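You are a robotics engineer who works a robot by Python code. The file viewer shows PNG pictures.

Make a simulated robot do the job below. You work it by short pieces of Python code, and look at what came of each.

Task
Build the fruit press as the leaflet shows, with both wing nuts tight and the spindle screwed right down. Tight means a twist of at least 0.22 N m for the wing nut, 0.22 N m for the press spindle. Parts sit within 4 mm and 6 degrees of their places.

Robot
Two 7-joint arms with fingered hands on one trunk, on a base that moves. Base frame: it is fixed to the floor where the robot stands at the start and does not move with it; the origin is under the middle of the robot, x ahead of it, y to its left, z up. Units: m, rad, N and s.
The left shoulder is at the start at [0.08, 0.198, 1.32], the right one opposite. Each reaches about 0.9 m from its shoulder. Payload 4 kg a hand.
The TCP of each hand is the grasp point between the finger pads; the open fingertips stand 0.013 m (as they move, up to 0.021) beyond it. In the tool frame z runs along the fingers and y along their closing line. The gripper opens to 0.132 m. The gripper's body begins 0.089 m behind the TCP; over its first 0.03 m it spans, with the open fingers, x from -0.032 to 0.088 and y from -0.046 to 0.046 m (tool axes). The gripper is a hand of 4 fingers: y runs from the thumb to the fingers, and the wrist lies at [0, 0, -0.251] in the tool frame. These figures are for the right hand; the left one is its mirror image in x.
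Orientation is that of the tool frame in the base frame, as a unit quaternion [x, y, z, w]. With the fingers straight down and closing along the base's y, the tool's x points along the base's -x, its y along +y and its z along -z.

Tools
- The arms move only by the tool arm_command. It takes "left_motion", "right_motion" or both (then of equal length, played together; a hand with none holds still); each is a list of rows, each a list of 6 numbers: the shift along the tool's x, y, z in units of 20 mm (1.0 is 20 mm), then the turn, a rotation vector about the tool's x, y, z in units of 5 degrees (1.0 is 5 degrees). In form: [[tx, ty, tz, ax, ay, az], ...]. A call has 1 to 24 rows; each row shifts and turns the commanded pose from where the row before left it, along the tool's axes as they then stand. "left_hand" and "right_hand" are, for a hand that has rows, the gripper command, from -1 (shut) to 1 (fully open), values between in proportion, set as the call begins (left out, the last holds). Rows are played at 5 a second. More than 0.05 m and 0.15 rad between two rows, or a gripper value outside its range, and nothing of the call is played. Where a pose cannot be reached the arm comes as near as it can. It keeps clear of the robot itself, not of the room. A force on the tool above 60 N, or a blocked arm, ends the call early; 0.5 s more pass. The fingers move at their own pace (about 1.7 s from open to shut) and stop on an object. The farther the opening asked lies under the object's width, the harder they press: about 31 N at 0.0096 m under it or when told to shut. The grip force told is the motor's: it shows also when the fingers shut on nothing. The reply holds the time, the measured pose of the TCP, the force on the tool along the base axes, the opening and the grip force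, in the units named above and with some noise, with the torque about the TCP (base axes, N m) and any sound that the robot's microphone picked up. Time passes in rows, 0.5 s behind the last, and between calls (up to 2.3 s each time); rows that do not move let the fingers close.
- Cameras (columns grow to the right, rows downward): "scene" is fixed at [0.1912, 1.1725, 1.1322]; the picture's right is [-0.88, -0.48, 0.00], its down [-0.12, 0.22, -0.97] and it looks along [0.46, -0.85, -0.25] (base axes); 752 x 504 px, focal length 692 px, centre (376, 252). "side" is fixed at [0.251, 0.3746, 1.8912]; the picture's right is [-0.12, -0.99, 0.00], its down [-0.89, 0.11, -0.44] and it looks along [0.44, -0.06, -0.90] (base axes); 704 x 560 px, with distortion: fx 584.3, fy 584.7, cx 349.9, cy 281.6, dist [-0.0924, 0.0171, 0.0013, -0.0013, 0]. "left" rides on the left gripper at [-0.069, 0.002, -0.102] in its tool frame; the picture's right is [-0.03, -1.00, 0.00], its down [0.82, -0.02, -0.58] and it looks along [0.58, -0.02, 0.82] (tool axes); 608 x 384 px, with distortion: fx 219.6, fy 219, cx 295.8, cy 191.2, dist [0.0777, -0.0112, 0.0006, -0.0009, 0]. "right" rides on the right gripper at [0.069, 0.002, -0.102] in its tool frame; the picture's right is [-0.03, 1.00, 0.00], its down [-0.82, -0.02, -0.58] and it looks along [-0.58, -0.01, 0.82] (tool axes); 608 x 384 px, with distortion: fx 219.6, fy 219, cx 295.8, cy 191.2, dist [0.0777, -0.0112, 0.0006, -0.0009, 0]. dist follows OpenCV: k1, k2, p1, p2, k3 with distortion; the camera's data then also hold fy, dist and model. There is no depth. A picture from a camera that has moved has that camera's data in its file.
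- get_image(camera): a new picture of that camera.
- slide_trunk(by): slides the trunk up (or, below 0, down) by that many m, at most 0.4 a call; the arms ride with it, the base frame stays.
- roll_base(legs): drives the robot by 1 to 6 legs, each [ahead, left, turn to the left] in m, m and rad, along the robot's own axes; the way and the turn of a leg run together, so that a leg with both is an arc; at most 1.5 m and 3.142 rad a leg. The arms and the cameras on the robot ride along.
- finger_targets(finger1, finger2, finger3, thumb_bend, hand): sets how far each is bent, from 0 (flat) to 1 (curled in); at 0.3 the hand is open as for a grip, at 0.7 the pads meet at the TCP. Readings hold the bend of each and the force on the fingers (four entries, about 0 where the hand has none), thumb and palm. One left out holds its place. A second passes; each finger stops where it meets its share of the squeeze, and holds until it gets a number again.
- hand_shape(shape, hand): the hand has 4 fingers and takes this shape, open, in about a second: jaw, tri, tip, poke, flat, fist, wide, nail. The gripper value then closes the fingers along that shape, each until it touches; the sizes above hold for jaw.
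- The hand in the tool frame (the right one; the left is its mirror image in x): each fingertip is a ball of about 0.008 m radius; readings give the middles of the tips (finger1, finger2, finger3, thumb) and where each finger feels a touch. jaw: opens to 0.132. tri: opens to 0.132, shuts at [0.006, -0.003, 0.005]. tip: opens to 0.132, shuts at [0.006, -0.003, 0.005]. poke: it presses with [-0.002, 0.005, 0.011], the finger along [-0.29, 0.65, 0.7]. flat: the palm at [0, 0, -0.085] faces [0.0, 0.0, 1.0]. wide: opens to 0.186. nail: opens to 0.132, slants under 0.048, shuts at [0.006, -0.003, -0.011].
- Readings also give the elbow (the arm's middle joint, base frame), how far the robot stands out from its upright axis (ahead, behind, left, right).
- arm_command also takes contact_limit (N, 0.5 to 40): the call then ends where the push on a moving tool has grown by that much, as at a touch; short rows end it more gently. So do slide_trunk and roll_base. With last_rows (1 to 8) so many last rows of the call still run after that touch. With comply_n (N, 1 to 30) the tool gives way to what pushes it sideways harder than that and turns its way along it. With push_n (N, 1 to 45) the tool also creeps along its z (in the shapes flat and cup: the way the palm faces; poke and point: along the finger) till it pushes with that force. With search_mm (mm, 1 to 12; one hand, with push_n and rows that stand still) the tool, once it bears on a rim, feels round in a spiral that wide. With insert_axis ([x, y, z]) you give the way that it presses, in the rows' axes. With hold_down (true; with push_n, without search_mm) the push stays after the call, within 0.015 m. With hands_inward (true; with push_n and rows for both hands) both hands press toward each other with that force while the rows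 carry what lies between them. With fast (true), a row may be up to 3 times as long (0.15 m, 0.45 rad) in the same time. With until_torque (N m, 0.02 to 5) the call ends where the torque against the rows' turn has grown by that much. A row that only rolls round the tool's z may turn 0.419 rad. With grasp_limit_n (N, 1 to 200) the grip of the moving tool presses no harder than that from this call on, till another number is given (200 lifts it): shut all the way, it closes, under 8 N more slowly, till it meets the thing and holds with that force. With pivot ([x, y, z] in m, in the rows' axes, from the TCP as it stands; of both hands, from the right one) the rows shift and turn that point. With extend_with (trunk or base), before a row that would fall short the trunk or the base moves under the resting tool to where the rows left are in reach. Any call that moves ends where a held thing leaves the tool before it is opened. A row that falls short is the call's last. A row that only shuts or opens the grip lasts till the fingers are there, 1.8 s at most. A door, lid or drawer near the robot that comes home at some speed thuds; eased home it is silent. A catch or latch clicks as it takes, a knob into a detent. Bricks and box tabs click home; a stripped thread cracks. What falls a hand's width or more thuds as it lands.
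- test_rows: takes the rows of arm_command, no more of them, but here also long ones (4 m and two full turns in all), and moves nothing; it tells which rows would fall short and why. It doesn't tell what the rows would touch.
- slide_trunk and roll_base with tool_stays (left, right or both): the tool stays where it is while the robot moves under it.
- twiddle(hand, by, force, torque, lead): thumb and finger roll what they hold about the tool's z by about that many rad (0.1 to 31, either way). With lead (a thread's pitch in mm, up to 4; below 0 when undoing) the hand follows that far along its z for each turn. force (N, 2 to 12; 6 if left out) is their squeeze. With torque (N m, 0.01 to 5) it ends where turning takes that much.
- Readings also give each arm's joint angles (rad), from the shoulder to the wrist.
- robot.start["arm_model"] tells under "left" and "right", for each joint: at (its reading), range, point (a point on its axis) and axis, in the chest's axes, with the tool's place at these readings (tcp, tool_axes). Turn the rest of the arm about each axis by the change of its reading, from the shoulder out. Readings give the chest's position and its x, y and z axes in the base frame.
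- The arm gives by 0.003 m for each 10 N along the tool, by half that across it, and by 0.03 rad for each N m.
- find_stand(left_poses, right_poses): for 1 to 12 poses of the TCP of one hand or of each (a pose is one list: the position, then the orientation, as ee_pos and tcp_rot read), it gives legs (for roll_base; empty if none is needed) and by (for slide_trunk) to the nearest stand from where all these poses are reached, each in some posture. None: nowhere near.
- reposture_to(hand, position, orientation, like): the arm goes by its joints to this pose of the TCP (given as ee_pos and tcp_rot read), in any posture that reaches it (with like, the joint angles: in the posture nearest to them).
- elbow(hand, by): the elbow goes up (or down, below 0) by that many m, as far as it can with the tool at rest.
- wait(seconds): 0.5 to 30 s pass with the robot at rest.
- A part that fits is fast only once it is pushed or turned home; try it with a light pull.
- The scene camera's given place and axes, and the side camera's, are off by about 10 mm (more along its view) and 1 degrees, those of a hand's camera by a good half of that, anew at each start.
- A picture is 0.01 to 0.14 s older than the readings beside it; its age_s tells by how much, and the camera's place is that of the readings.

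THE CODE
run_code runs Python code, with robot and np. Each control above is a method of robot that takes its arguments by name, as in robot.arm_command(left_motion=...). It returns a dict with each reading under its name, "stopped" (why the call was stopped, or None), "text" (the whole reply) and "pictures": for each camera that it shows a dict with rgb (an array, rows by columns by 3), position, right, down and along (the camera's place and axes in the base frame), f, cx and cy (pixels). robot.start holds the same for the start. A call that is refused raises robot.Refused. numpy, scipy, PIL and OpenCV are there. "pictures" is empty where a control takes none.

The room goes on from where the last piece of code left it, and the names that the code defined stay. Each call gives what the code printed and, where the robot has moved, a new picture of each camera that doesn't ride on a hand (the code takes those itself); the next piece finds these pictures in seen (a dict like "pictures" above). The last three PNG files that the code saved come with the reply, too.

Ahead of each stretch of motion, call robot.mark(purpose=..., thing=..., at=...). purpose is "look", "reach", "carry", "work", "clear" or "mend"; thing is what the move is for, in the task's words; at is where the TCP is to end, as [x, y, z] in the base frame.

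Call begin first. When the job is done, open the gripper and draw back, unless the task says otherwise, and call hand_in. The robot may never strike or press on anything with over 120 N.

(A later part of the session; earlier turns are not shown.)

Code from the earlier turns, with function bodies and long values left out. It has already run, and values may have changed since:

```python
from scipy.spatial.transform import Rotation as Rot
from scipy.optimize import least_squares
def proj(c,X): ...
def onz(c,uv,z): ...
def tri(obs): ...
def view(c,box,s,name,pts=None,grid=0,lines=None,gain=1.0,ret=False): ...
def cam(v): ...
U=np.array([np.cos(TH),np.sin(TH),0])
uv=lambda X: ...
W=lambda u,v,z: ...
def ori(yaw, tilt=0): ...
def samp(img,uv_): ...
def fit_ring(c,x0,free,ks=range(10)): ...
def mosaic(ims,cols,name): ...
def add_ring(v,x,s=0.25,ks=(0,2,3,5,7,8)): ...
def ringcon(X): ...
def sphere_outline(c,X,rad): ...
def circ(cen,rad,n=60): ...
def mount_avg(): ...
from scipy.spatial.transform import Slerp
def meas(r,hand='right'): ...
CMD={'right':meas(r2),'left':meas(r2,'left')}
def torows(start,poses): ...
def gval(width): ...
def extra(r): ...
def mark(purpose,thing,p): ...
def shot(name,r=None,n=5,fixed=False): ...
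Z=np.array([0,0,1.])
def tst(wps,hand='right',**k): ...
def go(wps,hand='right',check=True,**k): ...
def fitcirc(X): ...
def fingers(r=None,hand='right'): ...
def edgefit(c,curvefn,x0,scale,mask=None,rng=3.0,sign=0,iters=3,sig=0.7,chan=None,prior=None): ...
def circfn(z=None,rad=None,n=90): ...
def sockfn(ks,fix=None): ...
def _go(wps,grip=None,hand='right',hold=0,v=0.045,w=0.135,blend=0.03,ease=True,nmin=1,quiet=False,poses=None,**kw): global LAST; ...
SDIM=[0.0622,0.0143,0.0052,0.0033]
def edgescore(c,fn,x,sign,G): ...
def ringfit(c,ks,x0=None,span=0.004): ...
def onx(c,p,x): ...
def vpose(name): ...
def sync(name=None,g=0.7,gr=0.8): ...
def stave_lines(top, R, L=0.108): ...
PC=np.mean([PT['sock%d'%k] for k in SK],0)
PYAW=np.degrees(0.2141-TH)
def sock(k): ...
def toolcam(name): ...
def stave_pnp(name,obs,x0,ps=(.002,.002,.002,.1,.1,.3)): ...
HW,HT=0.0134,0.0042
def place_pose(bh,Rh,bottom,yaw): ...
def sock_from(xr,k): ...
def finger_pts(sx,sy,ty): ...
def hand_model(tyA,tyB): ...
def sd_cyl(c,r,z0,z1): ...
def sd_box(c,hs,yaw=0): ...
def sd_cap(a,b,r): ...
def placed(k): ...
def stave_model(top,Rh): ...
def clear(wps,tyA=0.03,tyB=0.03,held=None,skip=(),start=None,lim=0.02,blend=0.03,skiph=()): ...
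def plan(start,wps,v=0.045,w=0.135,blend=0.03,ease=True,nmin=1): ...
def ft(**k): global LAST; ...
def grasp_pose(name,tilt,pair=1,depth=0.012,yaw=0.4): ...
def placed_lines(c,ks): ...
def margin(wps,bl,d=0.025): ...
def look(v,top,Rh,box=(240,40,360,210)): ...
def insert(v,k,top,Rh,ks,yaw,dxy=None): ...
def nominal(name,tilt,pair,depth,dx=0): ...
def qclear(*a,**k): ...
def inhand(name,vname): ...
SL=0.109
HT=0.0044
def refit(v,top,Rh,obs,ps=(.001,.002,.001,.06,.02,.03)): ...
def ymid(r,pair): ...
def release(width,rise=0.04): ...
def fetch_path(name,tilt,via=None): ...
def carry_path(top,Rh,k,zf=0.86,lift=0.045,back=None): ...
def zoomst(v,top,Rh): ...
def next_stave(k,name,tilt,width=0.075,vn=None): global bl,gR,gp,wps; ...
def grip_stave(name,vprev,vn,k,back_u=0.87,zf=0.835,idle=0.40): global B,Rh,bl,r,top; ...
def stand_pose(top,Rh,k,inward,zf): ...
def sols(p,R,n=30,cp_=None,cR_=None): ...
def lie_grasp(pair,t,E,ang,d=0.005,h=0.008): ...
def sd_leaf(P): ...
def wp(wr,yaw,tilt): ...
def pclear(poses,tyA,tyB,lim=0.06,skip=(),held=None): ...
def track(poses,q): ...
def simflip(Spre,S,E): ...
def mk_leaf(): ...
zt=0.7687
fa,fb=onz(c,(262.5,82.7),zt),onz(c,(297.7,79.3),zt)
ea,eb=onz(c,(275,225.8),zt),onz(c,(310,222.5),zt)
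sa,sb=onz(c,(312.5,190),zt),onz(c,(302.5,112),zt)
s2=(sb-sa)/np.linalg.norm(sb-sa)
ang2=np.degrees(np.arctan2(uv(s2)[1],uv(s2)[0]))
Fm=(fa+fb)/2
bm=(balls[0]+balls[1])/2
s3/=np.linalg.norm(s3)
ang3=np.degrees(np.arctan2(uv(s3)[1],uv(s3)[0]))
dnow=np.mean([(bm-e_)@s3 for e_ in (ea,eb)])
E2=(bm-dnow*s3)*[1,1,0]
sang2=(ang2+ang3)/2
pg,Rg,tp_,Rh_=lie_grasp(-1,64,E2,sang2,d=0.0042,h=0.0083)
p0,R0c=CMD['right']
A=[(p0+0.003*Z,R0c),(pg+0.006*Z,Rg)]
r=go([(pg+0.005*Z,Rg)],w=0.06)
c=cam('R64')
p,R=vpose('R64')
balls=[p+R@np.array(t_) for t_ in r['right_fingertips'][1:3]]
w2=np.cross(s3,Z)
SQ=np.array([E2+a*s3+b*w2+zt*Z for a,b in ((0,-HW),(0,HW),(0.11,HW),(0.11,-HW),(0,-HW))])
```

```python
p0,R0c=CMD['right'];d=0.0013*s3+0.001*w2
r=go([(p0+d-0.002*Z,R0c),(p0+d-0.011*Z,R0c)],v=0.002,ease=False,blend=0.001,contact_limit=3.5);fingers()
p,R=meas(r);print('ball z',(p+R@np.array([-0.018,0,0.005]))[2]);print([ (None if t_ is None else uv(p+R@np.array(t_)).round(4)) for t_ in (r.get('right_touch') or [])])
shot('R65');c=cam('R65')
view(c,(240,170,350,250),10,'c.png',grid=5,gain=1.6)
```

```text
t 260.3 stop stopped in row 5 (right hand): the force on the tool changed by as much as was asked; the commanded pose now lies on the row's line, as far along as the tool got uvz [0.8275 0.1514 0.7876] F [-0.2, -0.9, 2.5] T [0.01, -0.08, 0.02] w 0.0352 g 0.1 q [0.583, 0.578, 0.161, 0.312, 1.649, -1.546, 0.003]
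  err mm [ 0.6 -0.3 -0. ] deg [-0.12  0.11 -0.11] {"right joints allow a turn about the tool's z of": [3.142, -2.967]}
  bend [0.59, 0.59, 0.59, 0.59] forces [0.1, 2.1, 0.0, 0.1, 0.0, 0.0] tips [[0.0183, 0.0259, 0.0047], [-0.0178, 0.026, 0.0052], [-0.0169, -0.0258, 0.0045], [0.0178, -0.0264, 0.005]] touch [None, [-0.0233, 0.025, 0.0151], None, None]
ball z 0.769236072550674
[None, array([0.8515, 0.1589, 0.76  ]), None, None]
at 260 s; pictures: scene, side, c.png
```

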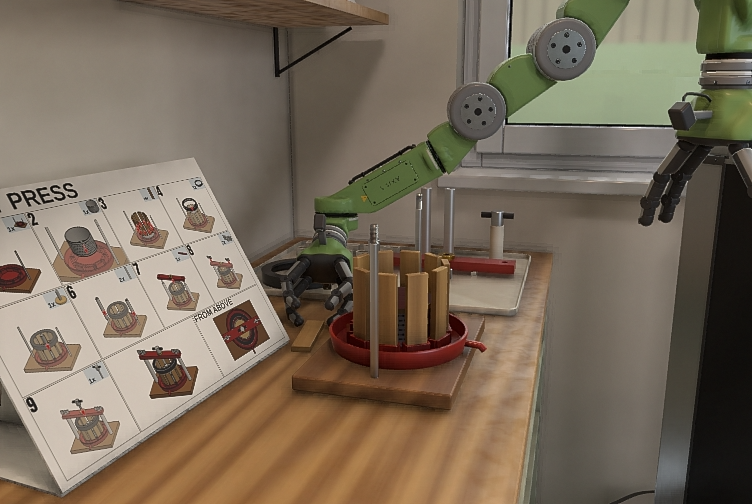

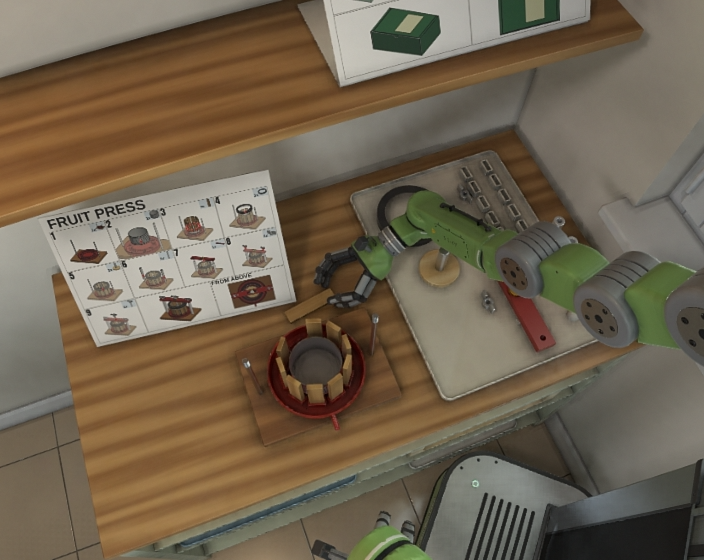

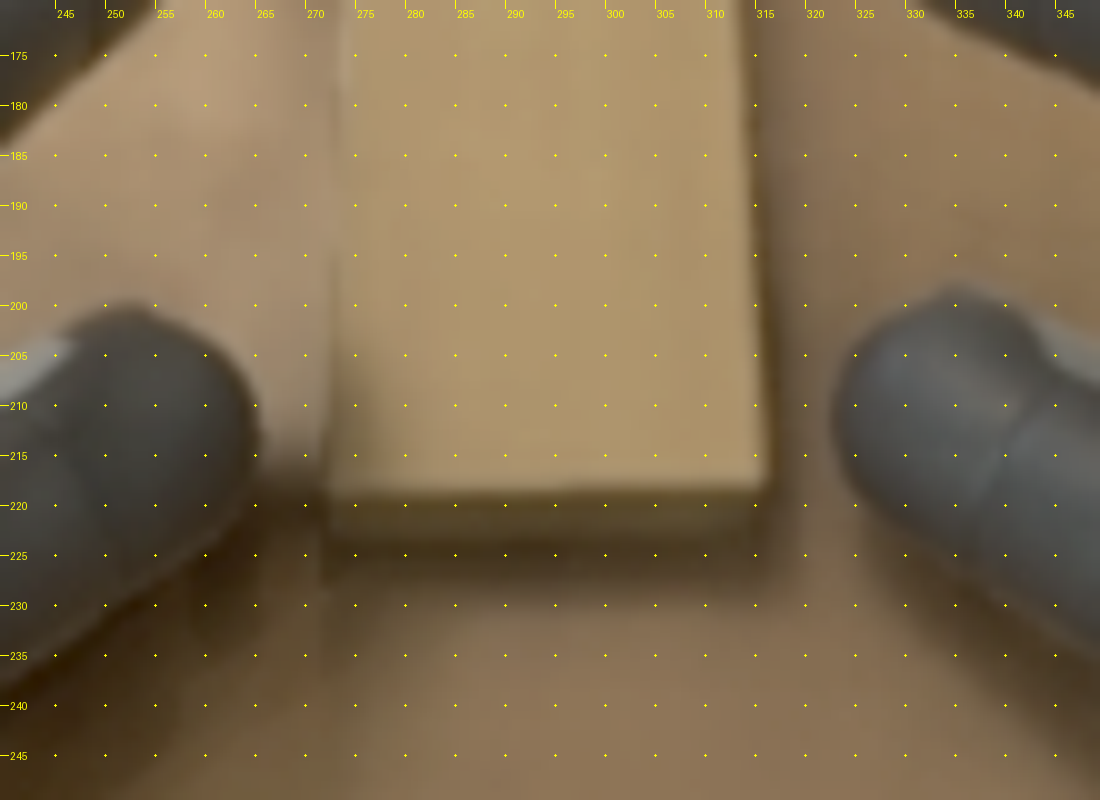

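```python
p0,R0c=CMD['right'];ax=[float(x) for x in R0c.T@-Z]
r=go([],hold=2,grip=-1,grasp_limit_n=12,push_n=3,insert_axis=ax);fingers()
p,R=meas(r);print('ball z',(p+R@np.array([-0.018,0,0.005]))[2]);print([ (None if t_ is None else uv(p+R@np.array(t_)).round(4)) for t_ in (r.get('right_touch') or [])])
shot('R66');c=cam('R66')
view(c,(240,170,350,250),10,'c.png',grid=5,gain=1.6)
```

```text
t 265.6 stop None uvz [0.8277 0.1517 0.7867] F [0.2, -0.1, 2.8] T [0.03, -0.03, -0.01] w 0.0089 g 12.2 q [0.583, 0.579, 0.157, 0.311, 1.651, -1.545, 0.0]
  err mm [ 0.9 -0.1  0. ] deg [-0.08  0.12  0.19] {'right_mean force': [0.22, 0.56, 2.32], "right joints allow a turn about the tool's z of": [3.142, -2.967]}
  bend [0.71, 0.64, 0.63, 0.71] forces [0.1, 12.1, 10.9, 0.1, 0.0, 0.0] tips [[0.0177, 0.0054, 0.0043], [-0.0181, 0.019, 0.0052], [-0.0174, -0.0196, 0.0055], [0.0184, -0.0056, 0.0037]] touch [None, [-0.0184, 0.0138, 0.0066], [-0.0189, -0.0144, 0.0051], None]
ball z 0.768333435377078
[None, array([0.8417, 0.152 , 0.7672]), array([0.8142, 0.1455, 0.7675]), None]
at 267 s; pictures: scene, side, c.png
```

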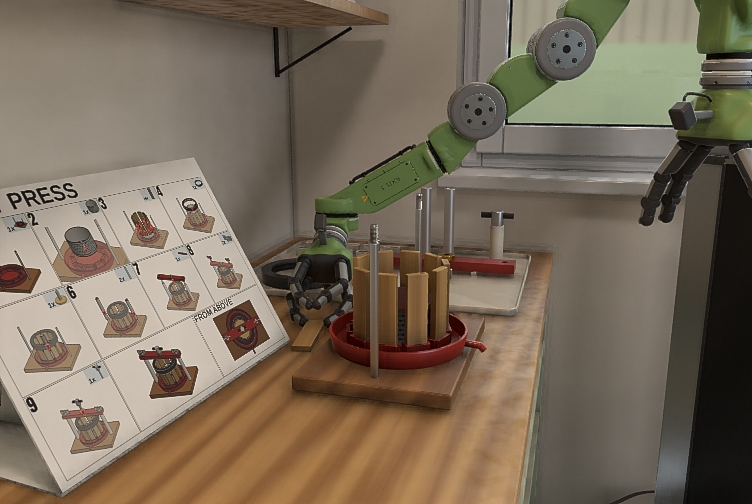

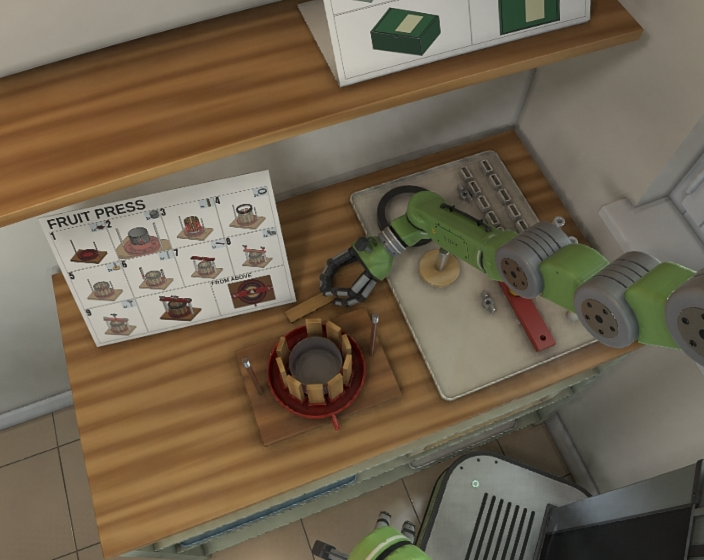

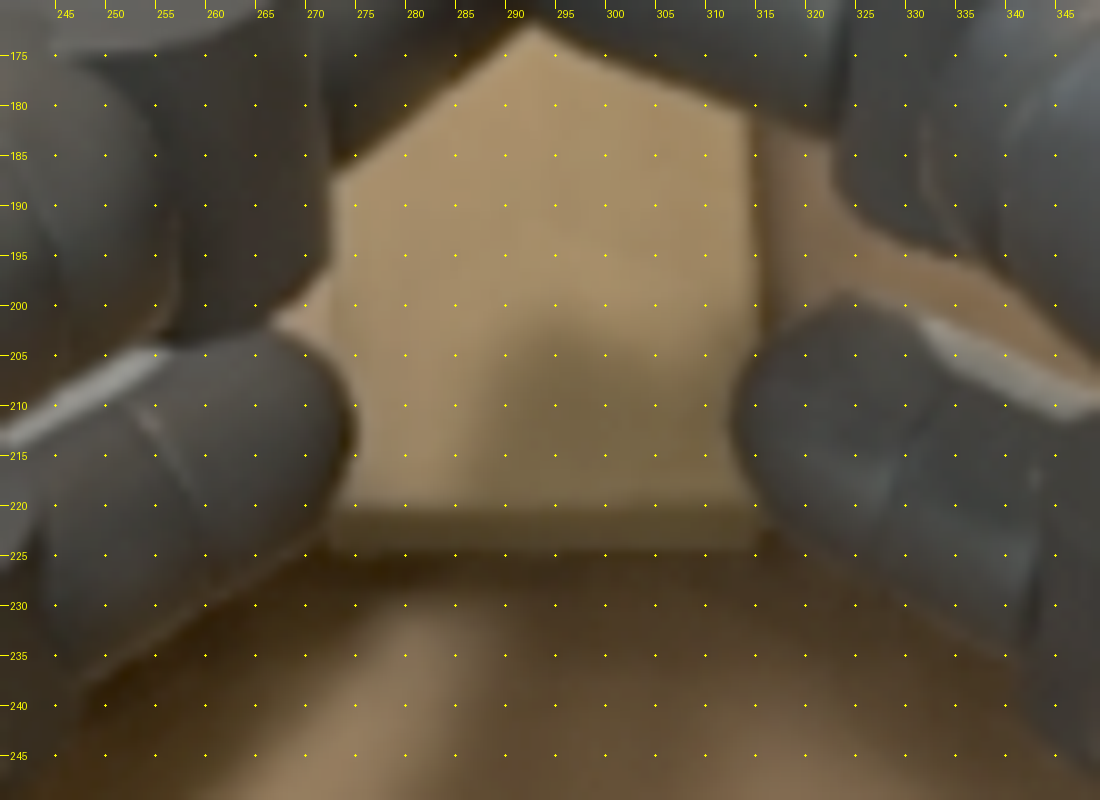

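```python
p0,R0c=CMD['right']
r=go([(p0+0.022*Z,R0c)],v=0.008);fingers()
shot('R67',fixed=True);c=cam('R67')
mosaic([view(c,(220,60,370,250),5,None,ret=True,grid=10,gain=1.4),view(cam('R67S'),(270,270,360,370),9.5,None,ret=True,grid=10,gain=1.3)],2,'c.png')
```

```text
t 270.8 stop None uvz [0.8275 0.1513 0.8083] F [1.1, -0.5, 0.2] T [-0.02, 0.02, 0.04] w 0.0089 g 12.4 q [0.581, 0.419, 0.361, 0.384, 1.644, -1.6, 0.134]
  err mm [ 0.6 -0.4 -0.4] deg [-0.23  0.27  0.08] {"right joints allow a turn about the tool's z of": [2.967, -3.142]}
  bend [0.71, 0.64, 0.63, 0.71] forces [0.1, 10.6, 10.6, 0.0, 0.0, 0.0] tips [[0.0177, 0.0054, 0.0043], [-0.0181, 0.019, 0.0052], [-0.0174, -0.0196, 0.0055], [0.0184, -0.0056, 0.0037]] touch [None, [-0.0176, 0.0139, 0.0052], [-0.0181, -0.0139, 0.0051], None]
at 274 s; pictures: scene, side, c.png
```

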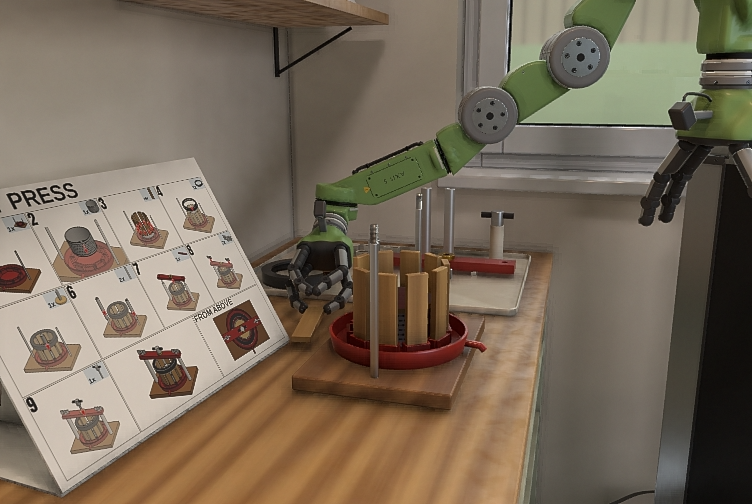

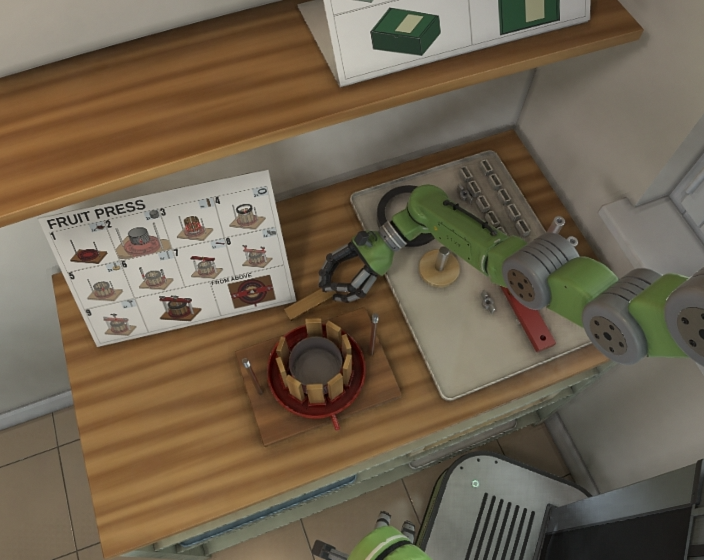

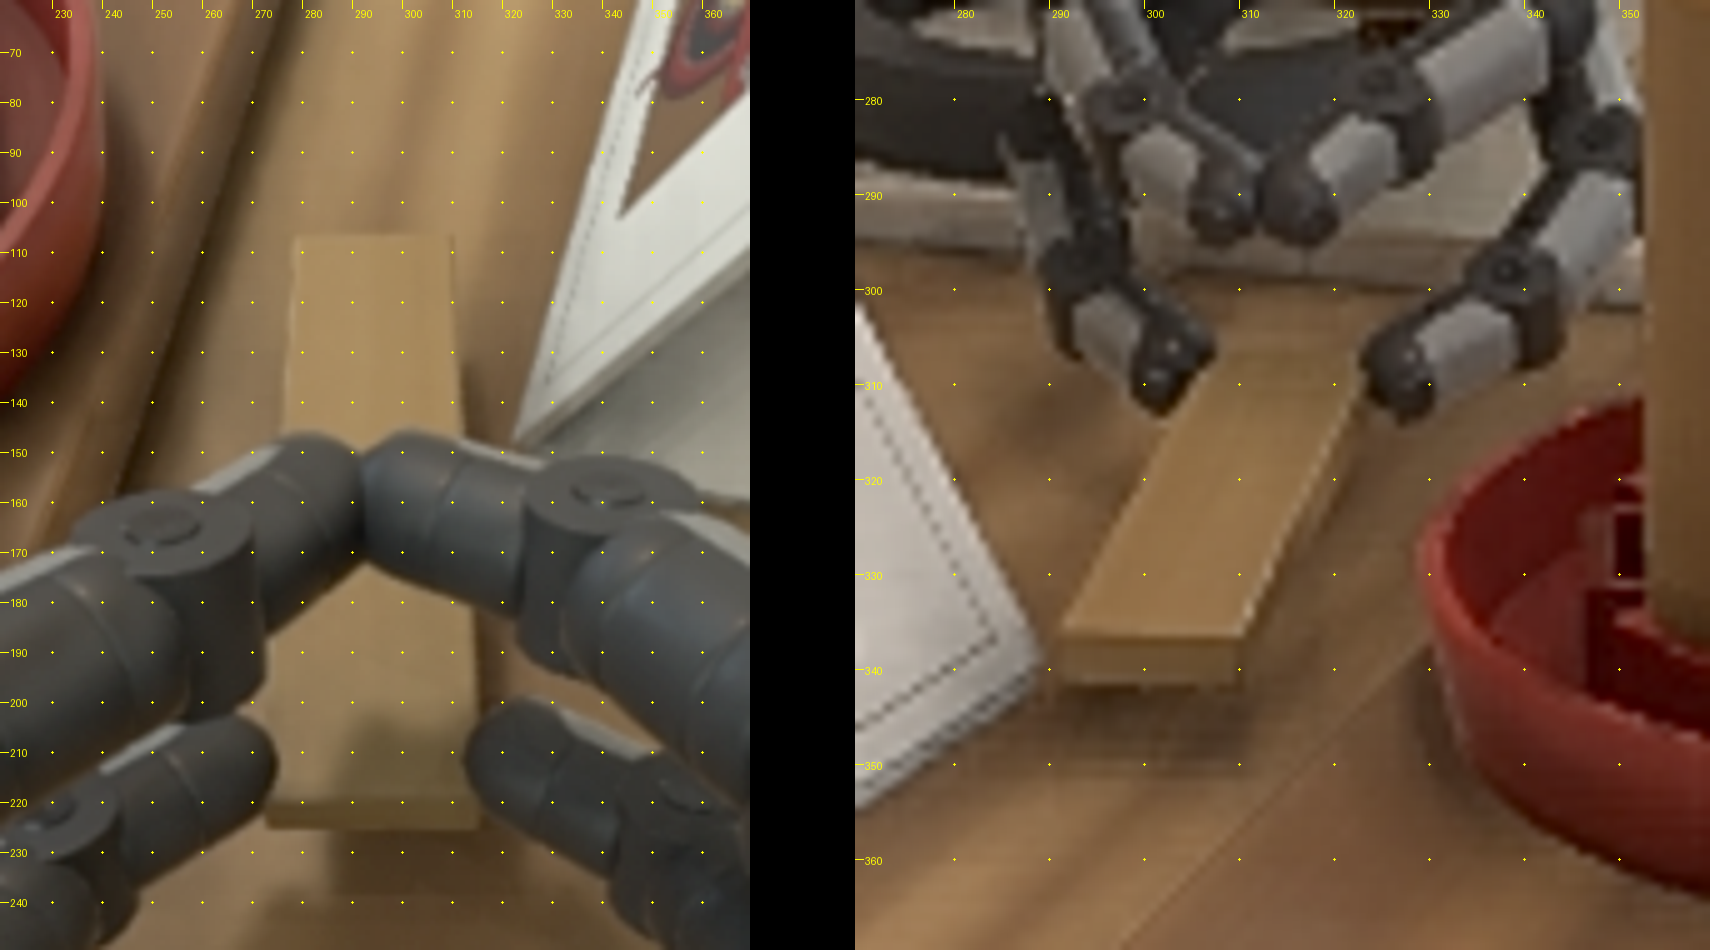

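```python
SL0=SL
obs=[((HW,HT,0),(273.0,219.5)),((-HW,HT,0),(315.5,219.5)),((HW,HT,SL),(278.3,106.7)),((-HW,HT,SL),(309.3,106.5)),((HW,-HT,0),(273.2,225.0)),((-HW,-HT,0),(315,225.0))]
top,Rh=refit('R67',tp_,Rh_,obs,ps=(.002,.002,.002,.2,.2,.2))
p,R=vpose('R67');print('slope',np.degrees(np.arcsin((R@Rh[:,2])[2])),'foot',uv(p+R@(top+Rh[:,2]*SL)),'pinch in stave frame',Rh.T@(np.array([-0.018,0,0.005])-top))
print(uv(tri([(cam('R67S'),(291.2,336.3)),(cam('R67'),(309.3,106.5))])[0]))
```

```text
in hand [-0.0243 -0.0005  0.0026] [-17.4469  17.3697 -87.0746] was [-0.0233  0.      0.0029] [-20.3886  20.3886 -88.3127] res 0.9
slope -3.947925446748153 foot [0.8083 0.2499 0.7784] pinch in stave frame [-0.0003  0.0049  0.0046]
[0.8227 0.2524 0.783 ]
at 274 s; pictures: none, as the robot has not moved
```

```python
sync('R67',.5,.6);p0,R0c=CMD['right']
def sag(top,Rh,deg):
    pv=np.array([-0.018,0,0.005]);Q=Rot.from_euler('y',deg,degrees=True).as_matrix();return pv+Q@(top-pv),Q@Rh
for dg in (5,-5):
    t_,R_=sag(top,Rh,dg);print(dg,np.degrees(np.arcsin((R0c@R_[:,2])[2])))
def up_path(top,Rh,zf=0.875):
    p0,R0c=CMD['right'];tp,tR=stand_pose(top,Rh,8,1,zf)
    return [(p0+0.05*Z,ori(281,-58)),(W(0.815,0.17,0.94),ori(295,-32)),(W(0.765,0.215,1.02),ori(345,2)),(np.r_[tp[:2],1.035],tR),(tp,tR)],[0.03,0.05,0.04,0.015]
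B,bl=up_path(top,Rh)
print([uv(b[0]).round(3) for b in B])
for dg in (0,-15,-35):
    print(dg,pclear(plan(CMD['right'],B,v=0.004,w=0.03,blend=bl)[(0 if dg==0 else 12):],0.005,0.02,lim=0.04,held=stave_model(*sag(top,Rh,dg))))
print(tst(B,blend=bl),margin(B,bl))
tp,tR=stand_pose(top,Rh,8,1,0.80);print(tst(B+[(tp,tR)],blend=bl+[0.001]))
```

```text
5 1.1415434470307704
-5 -8.858196107830292
[array([0.826, 0.151, 0.859]), array([0.815, 0.17 , 0.94 ]), array([0.765, 0.215, 1.02 ]), array([0.709, 0.246, 1.035]), array([0.709, 0.246, 0.977])]
0 [(-11.2, 'shelf', 'wrist', 0.47), (11.4, 's7', 'held', 0.94), (11.4, 's9', 'held', 0.94), (15.2, 'table', 'held', 0.0), (16.7, 'leaflet', 'held', 0.0), (22.6, 'board', 'fingerB-1', 0.0), (30.6, 'basket', 'held', 1.0), (30.6, 'pan', 'held', 0.08), (33.8, 's6', 'held', 0.6), (36.2, 'tray', 'box', 0.0)]
-15 [(-11.2, 'shelf', 'wrist', 0.41), (24.0, 's9', 'held', 1.0), (24.8, 's7', 'held', 1.0), (25.9, 'pan', 'held', 0.09), (26.8, 'leaflet', 'held', 0.0), (28.2, 'table', 'held', 0.0), (28.3, 'board', 'held', 0.0)]
-35 [(-11.2, 'shelf', 'wrist', 0.41), (0.6, 'table', 'held', 0.0), (10.4, 'leaflet', 'held', 0.0), (28.0, 'board', 'held', 0.07), (36.7, 'pan', 'held', 0.08)]
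None None
None
at 277 s; pictures: scene, side
```

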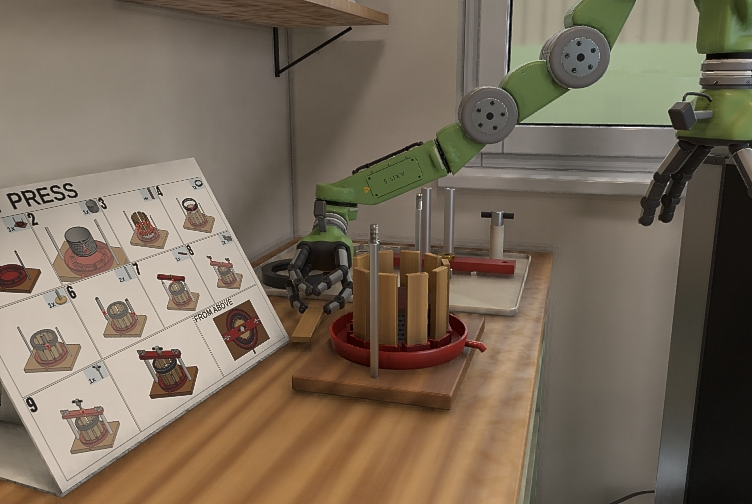

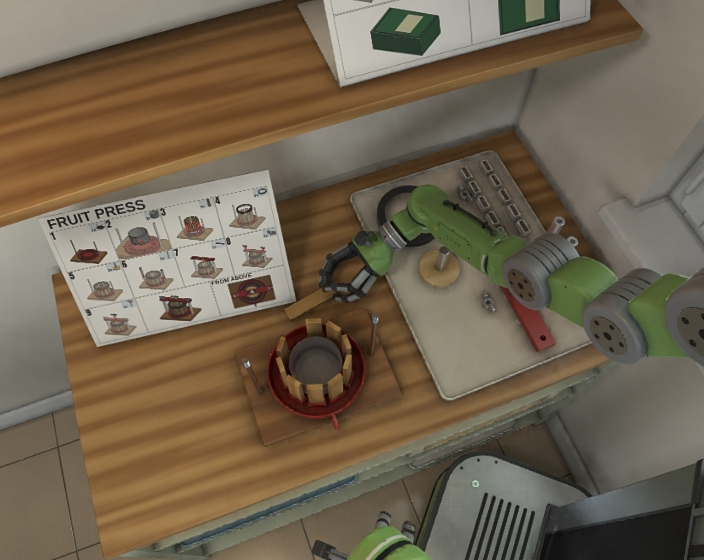

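```python
top,Rh=sag(top,Rh,-3)
tp,tR=stand_pose(top,Rh,8,1,0.875)
sl=Slerp([0,1],Rot.from_matrix([R0c,tR]));mid=lambda t:sl([t]).as_matrix()[0]
B=[(p0+0.05*Z,mid(0.05)),(W(0.80,0.18,0.925),mid(0.42)),(W(0.765,0.225,0.975),mid(0.85)),(np.r_[(tp+0.012*U)[:2],1.03],tR),(np.r_[tp[:2],1.02],tR),(tp,tR)];bl=[0.03,0.04,0.025,0.008,0.008]
res=[]
for dg in (0,-15):
    res.append(pclear(plan(CMD['right'],B,v=0.004,w=0.03,blend=bl)[(0 if dg==0 else 10):],0.005,0.02,lim=0.04,held=stave_model(*sag(top,Rh,dg))));print(dg,res[-1])
print(tst(B,blend=bl))
okk=all(x[0]>(25 if x[1]=='shelf' else 7) for rr in res for x in rr);print(okk)
if okk:
    mark('mend','stave',tp);r=go(B,blend=bl,v=0.035,w=0.11);fingers();shot('R68',fixed=True)
```

```text
0 [(10.2, 'table', 'held', 0.0), (11.4, 's7', 'held', 0.94), (11.4, 's9', 'held', 0.94), (15.1, 'leaflet', 'held', 0.0), (22.1, 'pan', 'held', 0.22), (22.6, 'board', 'fingerB-1', 0.0), (30.6, 'basket', 'held', 1.0), (34.0, 'shelf', 'wrist', 0.51), (36.0, 'tray', 'box', 0.0)]
-15 [(18.5, 'pan', 'held', 0.2), (20.0, 'table', 'held', 0.0), (23.6, 'leaflet', 'held', 0.0), (24.0, 's9', 'held', 1.0), (24.8, 's7', 'held', 1.0), (25.4, 'board', 'held', 0.0), (34.0, 'shelf', 'wrist', 0.46)]
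None
True
t 285.9 stop None uvz [0.7099 0.2445 0.9784] F [-0.4, 0.2, -0.4] T [-0.03, 0.01, 0.0] w 0.0089 g 11.9 q [-0.234, 0.082, 0.965, 1.018, 0.579, -2.267, -0.108]
  err mm [ 0.7 -1.3  0.2] deg [-0.17 -0.36 -0.22] {"right joints allow a turn about the tool's z of": [3.142, -2.967]}
  bend [0.71, 0.64, 0.63, 0.71] forces [0.0, 10.6, 10.6, 0.0, 0.1, 0.1] tips [[0.0177, 0.0054, 0.0043], [-0.0181, 0.019, 0.0052], [-0.0174, -0.0196, 0.0055], [0.0184, -0.0056, 0.0037]] touch [None, [-0.0174, 0.0131, 0.0051], [-0.0176, -0.015, 0.0048], None]
at 289 s; pictures: scene, side
```

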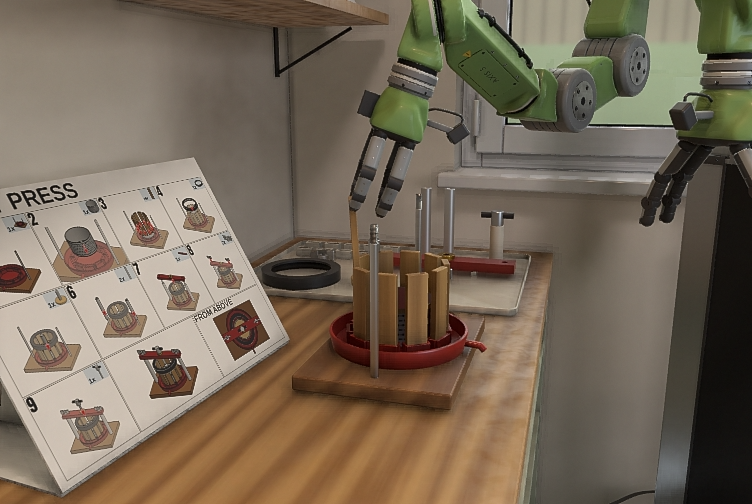

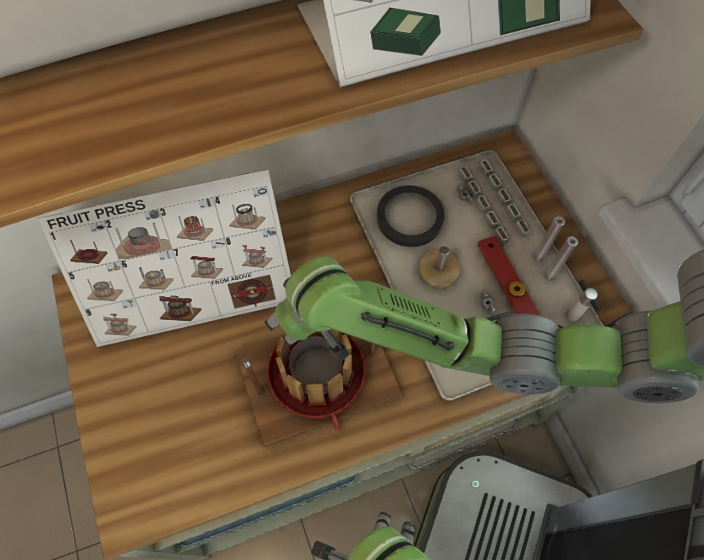

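```python
def slines(p,R,top,Rh,L=None):
    return stave_lines(p+R@top,R@Rh,L or SL)
def look2(v,box=(250,60,340,240),s=5.5):
    c=cam(v);p,R=vpose(v);cs=cam(v+'S');L=slines(p,R,top,Rh)
    pp=sockfn([8],fix=SDIM)([PC[0],PC[1],PC[2],0.2141])[0]
    mosaic([view(c,box,s,None,ret=True,lines=[proj(c,l) for l in L]+[[q,q+.2] for q in proj(c,pp)],gain=1.3,grid=10),view(cs,(325,190,385,350),6.2,None,ret=True,lines=[[q,q+.2] for q in proj(cs,pp)],pts=proj(cs,np.array([p+R@(top+Rh@np.array([a*HW,b*HT,z])) for a in (1,-1) for b in (1,-1) for z in (0,SL)])),grid=10,gain=1.3),view(c,box,s,None,ret=True,gain=1.3,grid=10)],3,'a.png')
look2('R68')
```

```text
at 289 s; pictures: a.png
```

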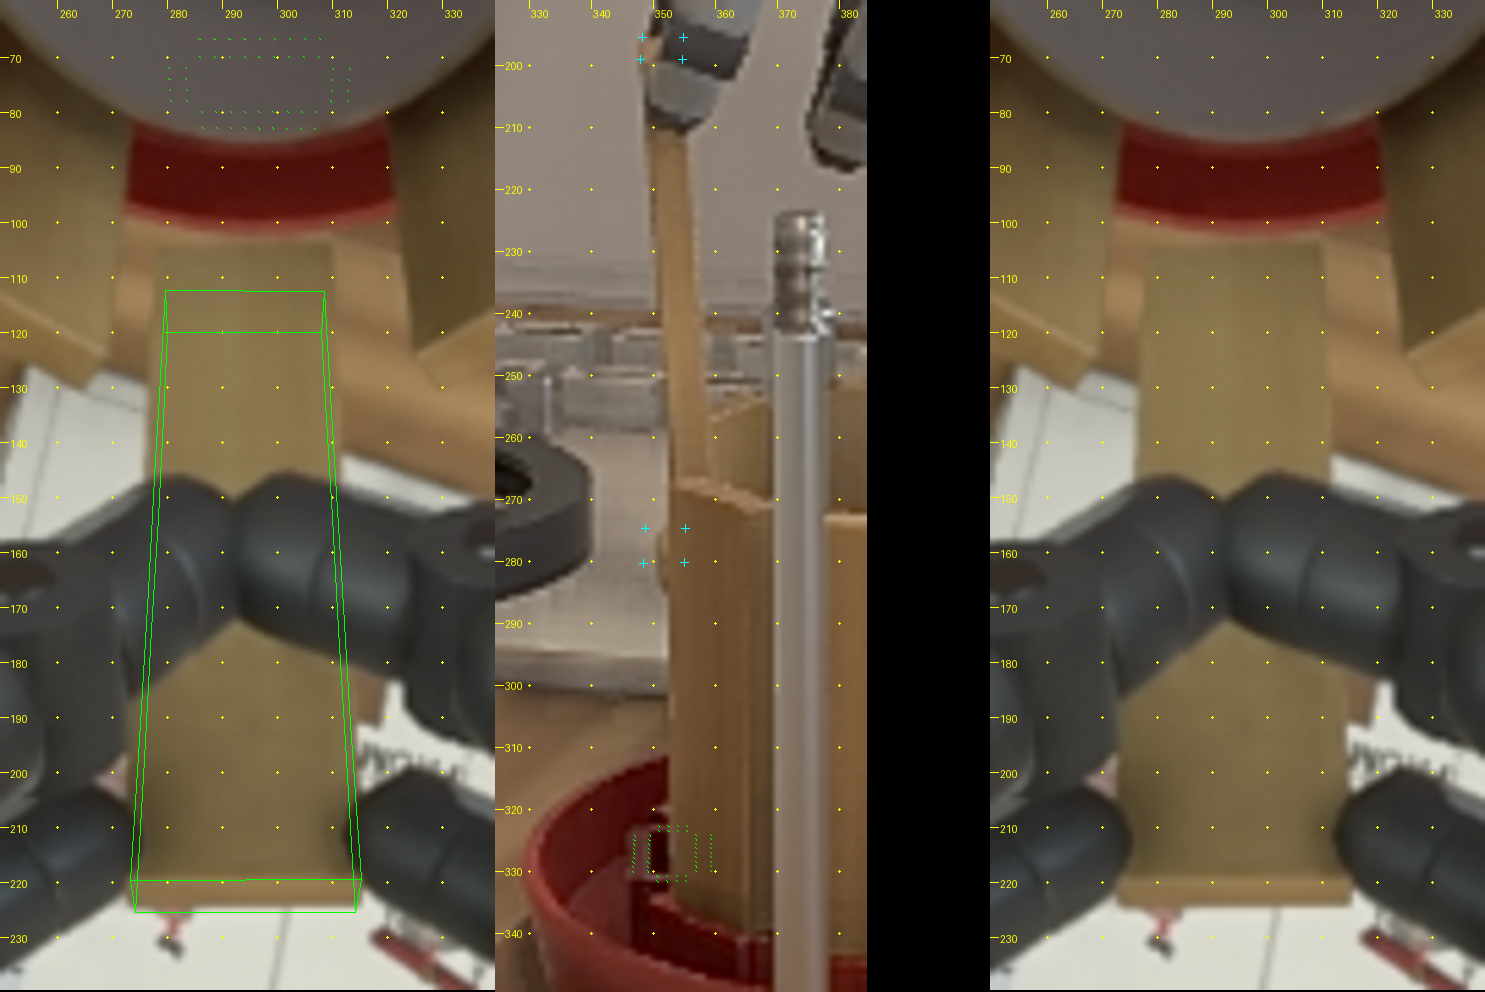

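```python
obs=[((HW,HT,0),(272.8,219.2)),((-HW,HT,0),(315.3,219.0)),((HW,HT,SL),(277.8,103.8)),((-HW,HT,SL),(309.6,103.6)),((HW,-HT,0),(273.3,224.4)),((-HW,-HT,0),(314.8,224.2))]
top,Rh=refit('R68',top,Rh,obs,ps=(.0007,.001,.0007,.2,.2,.2))
p,R=vpose('R68');print('foot',uv(p+R@(top+Rh[:,2]*SL)),'top',uv(p+R@top),'sock',uv(sock(8)),'pinch',Rh.T@(np.array([-0.018,0,0.005])-top))
cs=cam('R68S');L=slines(p,R,top,Rh);pp=sockfn([8],fix=SDIM)([PC[0],PC[1],PC[2],0.2141])[0]
mosaic([view(cs,(335,190,375,280),12,None,ret=True,lines=[proj(cs,l) for l in L],grid=5,gain=1.0),view(cs,(335,190,375,280),12,None,ret=True,grid=5,gain=1.0),view(cs,(335,255,375,345),12,None,ret=True,lines=[[q,q+.2] for q in proj(cs,pp)],grid=5,gain=1.5)],3,'a.png')
```

```text
in hand [-0.0239 -0.0006  0.0027] [-18.5762  18.3341 -87.2893] was [-0.0241 -0.0005  0.0023] [-15.1421  14.9958 -87.389 ] res 0.9
foot [0.7254 0.2481 0.8756] top [0.7324 0.2508 0.9844] sock [0.7316 0.253  0.8063] pinch [-0.0004  0.0045  0.0045]
at 289 s; pictures: a.png
```

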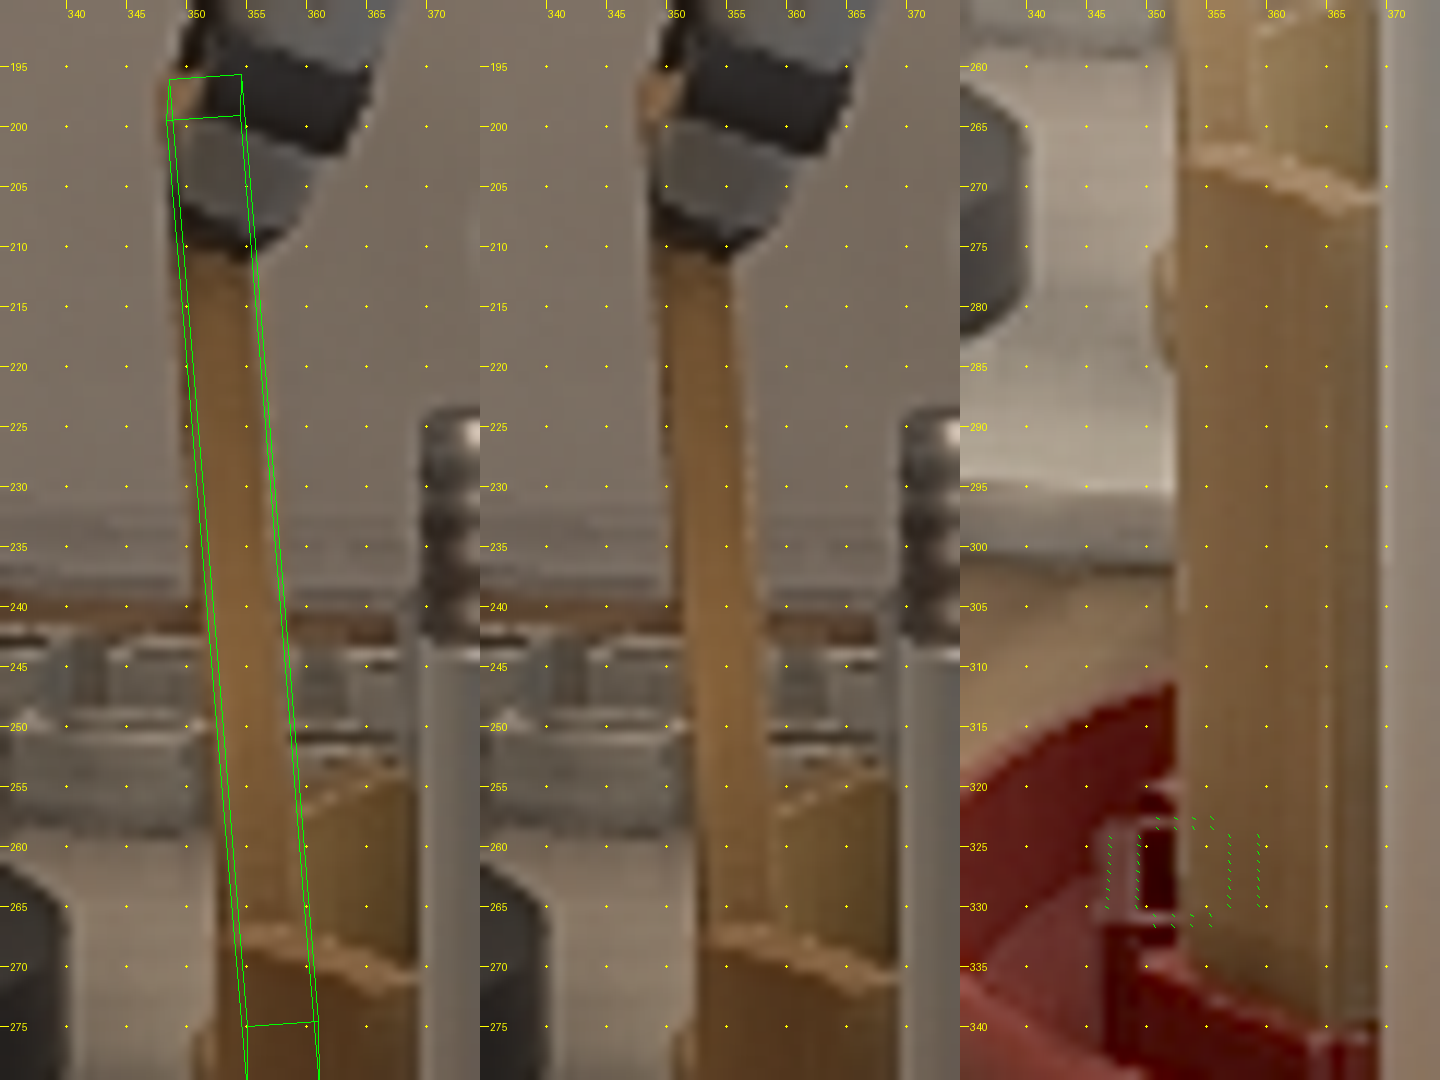

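```python
LS=0.110
def jointfit(v,top,Rh,obs,rows):
    ct=toolcam(v);cs=cam(v+'S');p,R=vpose(v);x0=np.r_[top,Rot.from_matrix(Rh).as_rotvec()]
    def f(x):
        Q=Rot.from_rotvec(x[3:]).as_matrix()
        e=[(proj(ct,[x[:3]+Q@np.array(q) for q,_ in obs])-np.array([b for _,b in obs])).ravel()/0.5]
        a,b=proj(cs,np.array([p+R@x[:3],p+R@(x[:3]+Q[:,2]*LS)]))
        e.append([(a[0]+(b[0]-a[0])*(y-a[1])/(b[1]-a[1])-cx)/0.25 for y,cx in rows]);e.append((x-x0)/np.array([.001,.001,.001,.2,.2,.2]))
        return np.concatenate(e)
    s_=least_squares(f,x0);print('res',s_.fun.round(1));return s_.x[:3],Rot.from_rotvec(s_.x[3:]).as_matrix()
obs=[((a,b,LS if z else 0),q) for (a,b,z),q in obs]
top,Rh=jointfit('R68',top,Rh,obs,[(215,352.5),(262,355.5)])
p,R=vpose('R68');print('foot',uv(p+R@(top+Rh[:,2]*LS)),'top',uv(p+R@top),'pinch',Rh.T@(np.array([-0.018,0,0.005])-top))
sync('R68',.7,.8)
tp,tR=stand_pose(top,Rh,8,1,0.8143+0.001)
t0,_=stand_pose(top,Rh,8,1,0.862)
print(uv(t0-CMD['right'][0]),np.degrees(Rot.from_matrix(tR@CMD['right'][1].T).as_rotvec()))
r=go([(t0,tR),(tp,tR)],v=0.006,ease=False,blend=0.004,contact_limit=2);fingers()
shot('R69',fixed=True)
def look3(v):
    c=cam(v);cs=cam(v+'S');p,R=vpose(v);L=slines(p,R,top,Rh,LS);pp=sockfn([8],fix=SDIM)([PC[0],PC[1],PC[2],0.2141])[0]
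    print('foot',uv(p+R@(top+Rh[:,2]*LS)),'top',uv(p+R@top),'sock',uv(sock(8)))
    NL=[proj(c,l) for k in (7,9) for l in stave_lines(np.r_[sock(k)[:2],0.898],ori(PYAW+36*k),0.092)]
    mosaic([view(c,(245,70,345,240),6,None,ret=True,lines=[proj(c,l) for l in L]+NL,gain=1.3,grid=10),view(cs,(335,245,375,345),10.2,None,ret=True,lines=[proj(cs,l) for l in L]+[[q,q+.2] for q in proj(cs,pp)],grid=5,gain=1.4),view(cs,(335,245,375,345),10.2,None,ret=True,grid=5,gain=1.4)],3,'a.png')
look3('R69')
```

```text
res [-0.7 -0.5  0.5 -0.6  1.2  0.6 -1.2  0.8  0.7  0.3 -0.6  0.2 -0.5  1.5 -0.4 -0.   0.6  0.  -0.  -0. ]
foot [0.7266 0.2485 0.8742] top [0.733 0.251 0.984] pinch [-0.0004  0.0051  0.0041]
[-0.0008  0.0016 -0.0142] [ 2.0034 -3.0001 -0.191 ]
t 294.3 stop None uvz [0.7089 0.2476 0.918 ] F [0.0, -0.3, -0.3] T [0.01, -0.01, 0.02] w 0.0089 g 12.3 q [-0.26, 0.044, 0.824, 1.086, 0.405, -2.037, -0.197]
  err mm [-0.1  1.6  0.3] deg [-0.17  0.36  0.11] {"right joints allow a turn about the tool's z of": [3.142, -2.793]}
  bend [0.71, 0.64, 0.63, 0.71] forces [0.0, 10.6, 10.6, 0.0, 0.0, 0.0] tips [[0.0177, 0.0054, 0.0043], [-0.0181, 0.019, 0.0052], [-0.0174, -0.0196, 0.0055], [0.0184, -0.0056, 0.0037]] touch [None, [-0.0179, 0.014, 0.0051], [-0.0183, -0.0134, 0.0048], None]
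foot [0.7312 0.2542 0.8153] top [0.7318 0.2545 0.9253] sock [0.7316 0.253  0.8063]
at 298 s; pictures: scene, side, a.png
```

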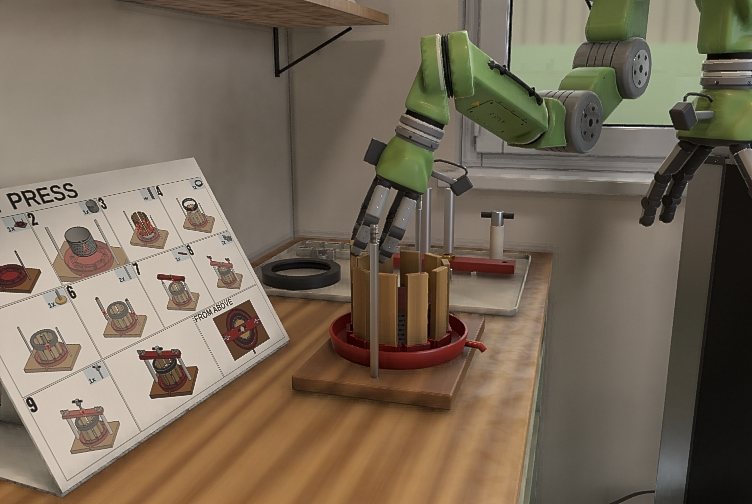

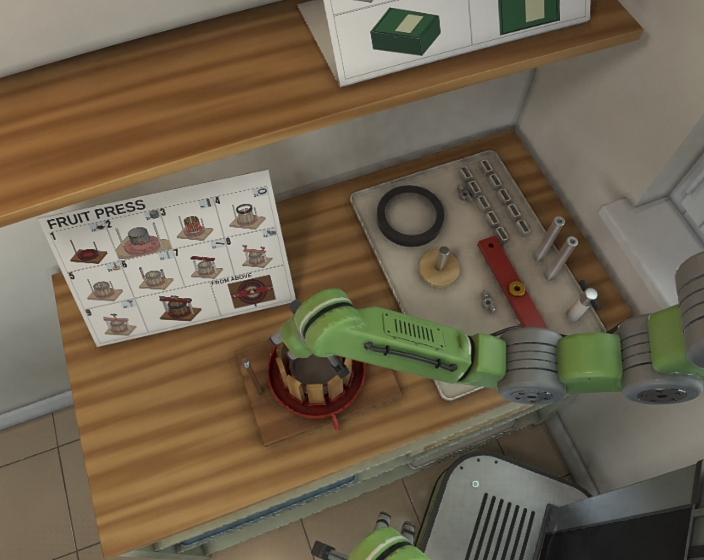

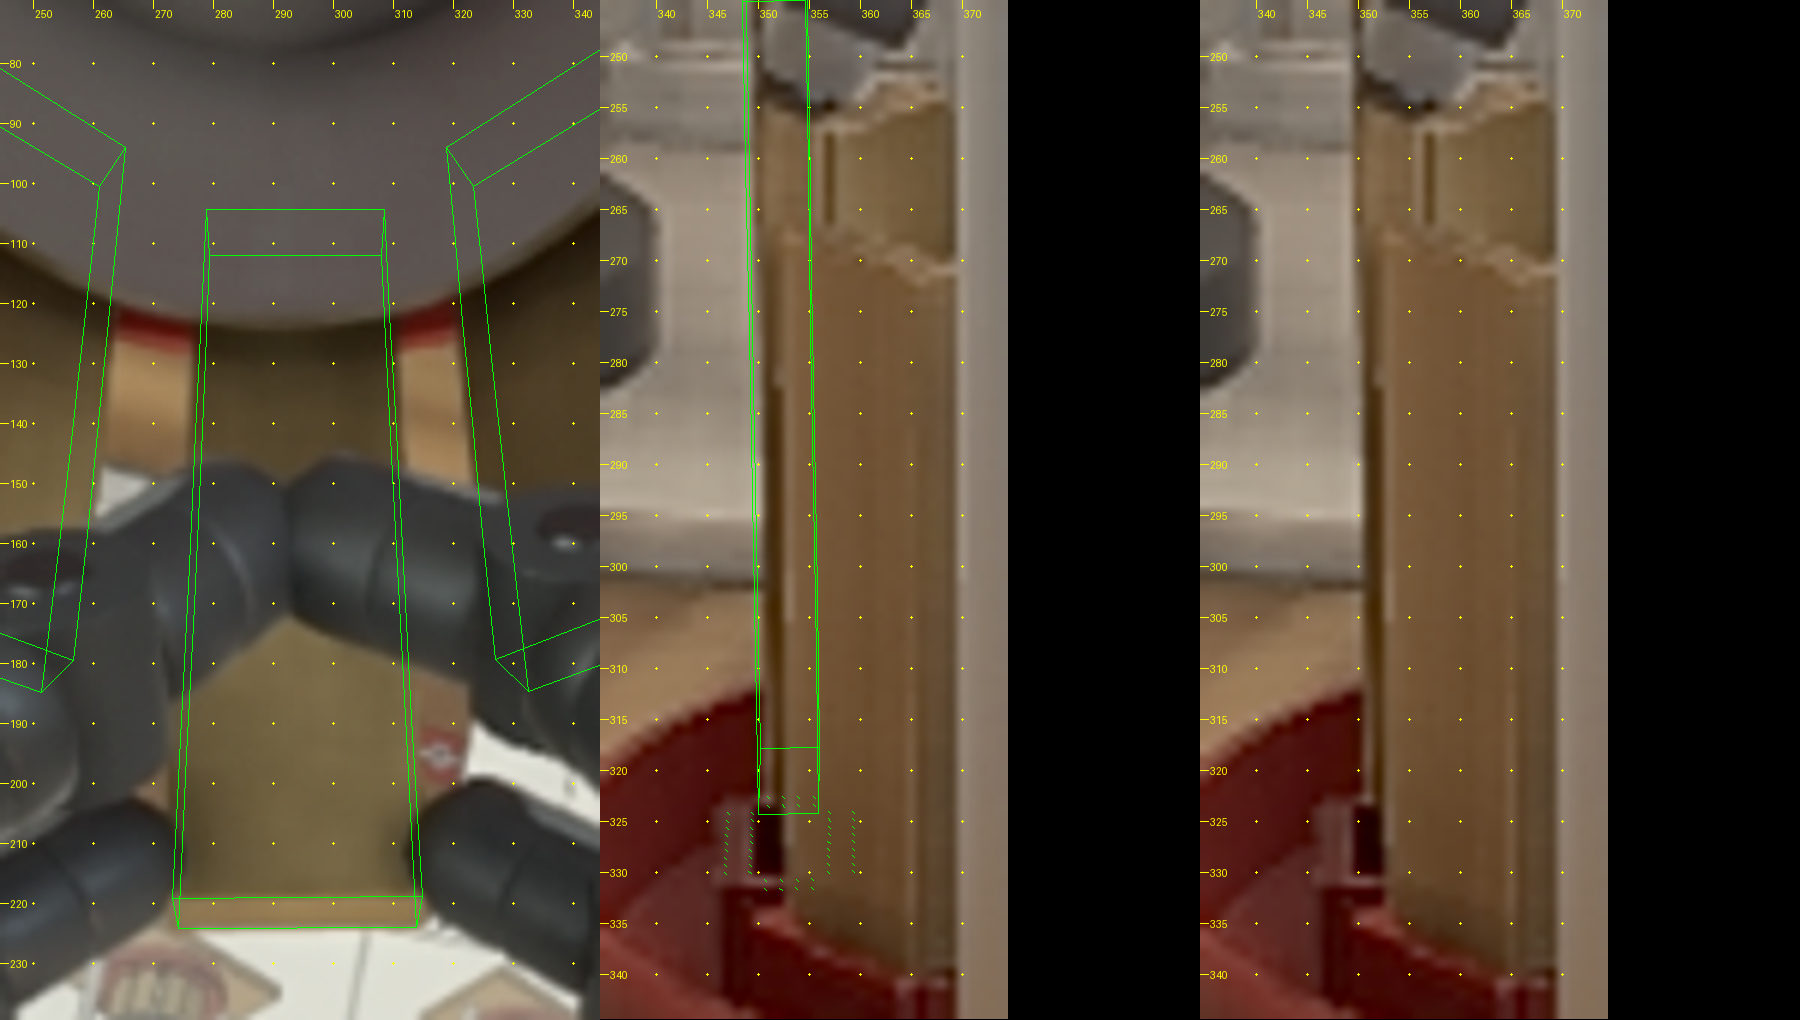

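```python
cs=cam('R69S');a=cs['rgb'].astype(float).sum(2)
for y in (262,272,290,306): 
    pr=a[y-2:y+3,345:356].mean(0);g=np.abs(np.diff(pr));i=g.argmax();xe=345.5+i+(0.5*(g[i-1]-g[i+1])/(g[i-1]-2*g[i]+g[i+1]))
    p,R=vpose('R69');e0,e1_=proj(cs,np.array([p+R@(top+Rh@np.array([0,-HT,0])),p+R@(top+Rh@np.array([0,-HT,LS]))]))
    print(y,round(xe,2),round(e0[0]+(e1_[0]-e0[0])*(y-e0[1])/(e1_[1]-e0[1]),2))
print(a[325:330,343:354].mean(0).round())
```

```text
262 349.54 348.7
272 349.6 348.89
290 350.49 349.23
306 350.54 349.54
[ 58.  62.  57.  82. 114. 108. 136.  23.  14.  21. 163.]
at 298 s; pictures: none, as the robot has not moved
```

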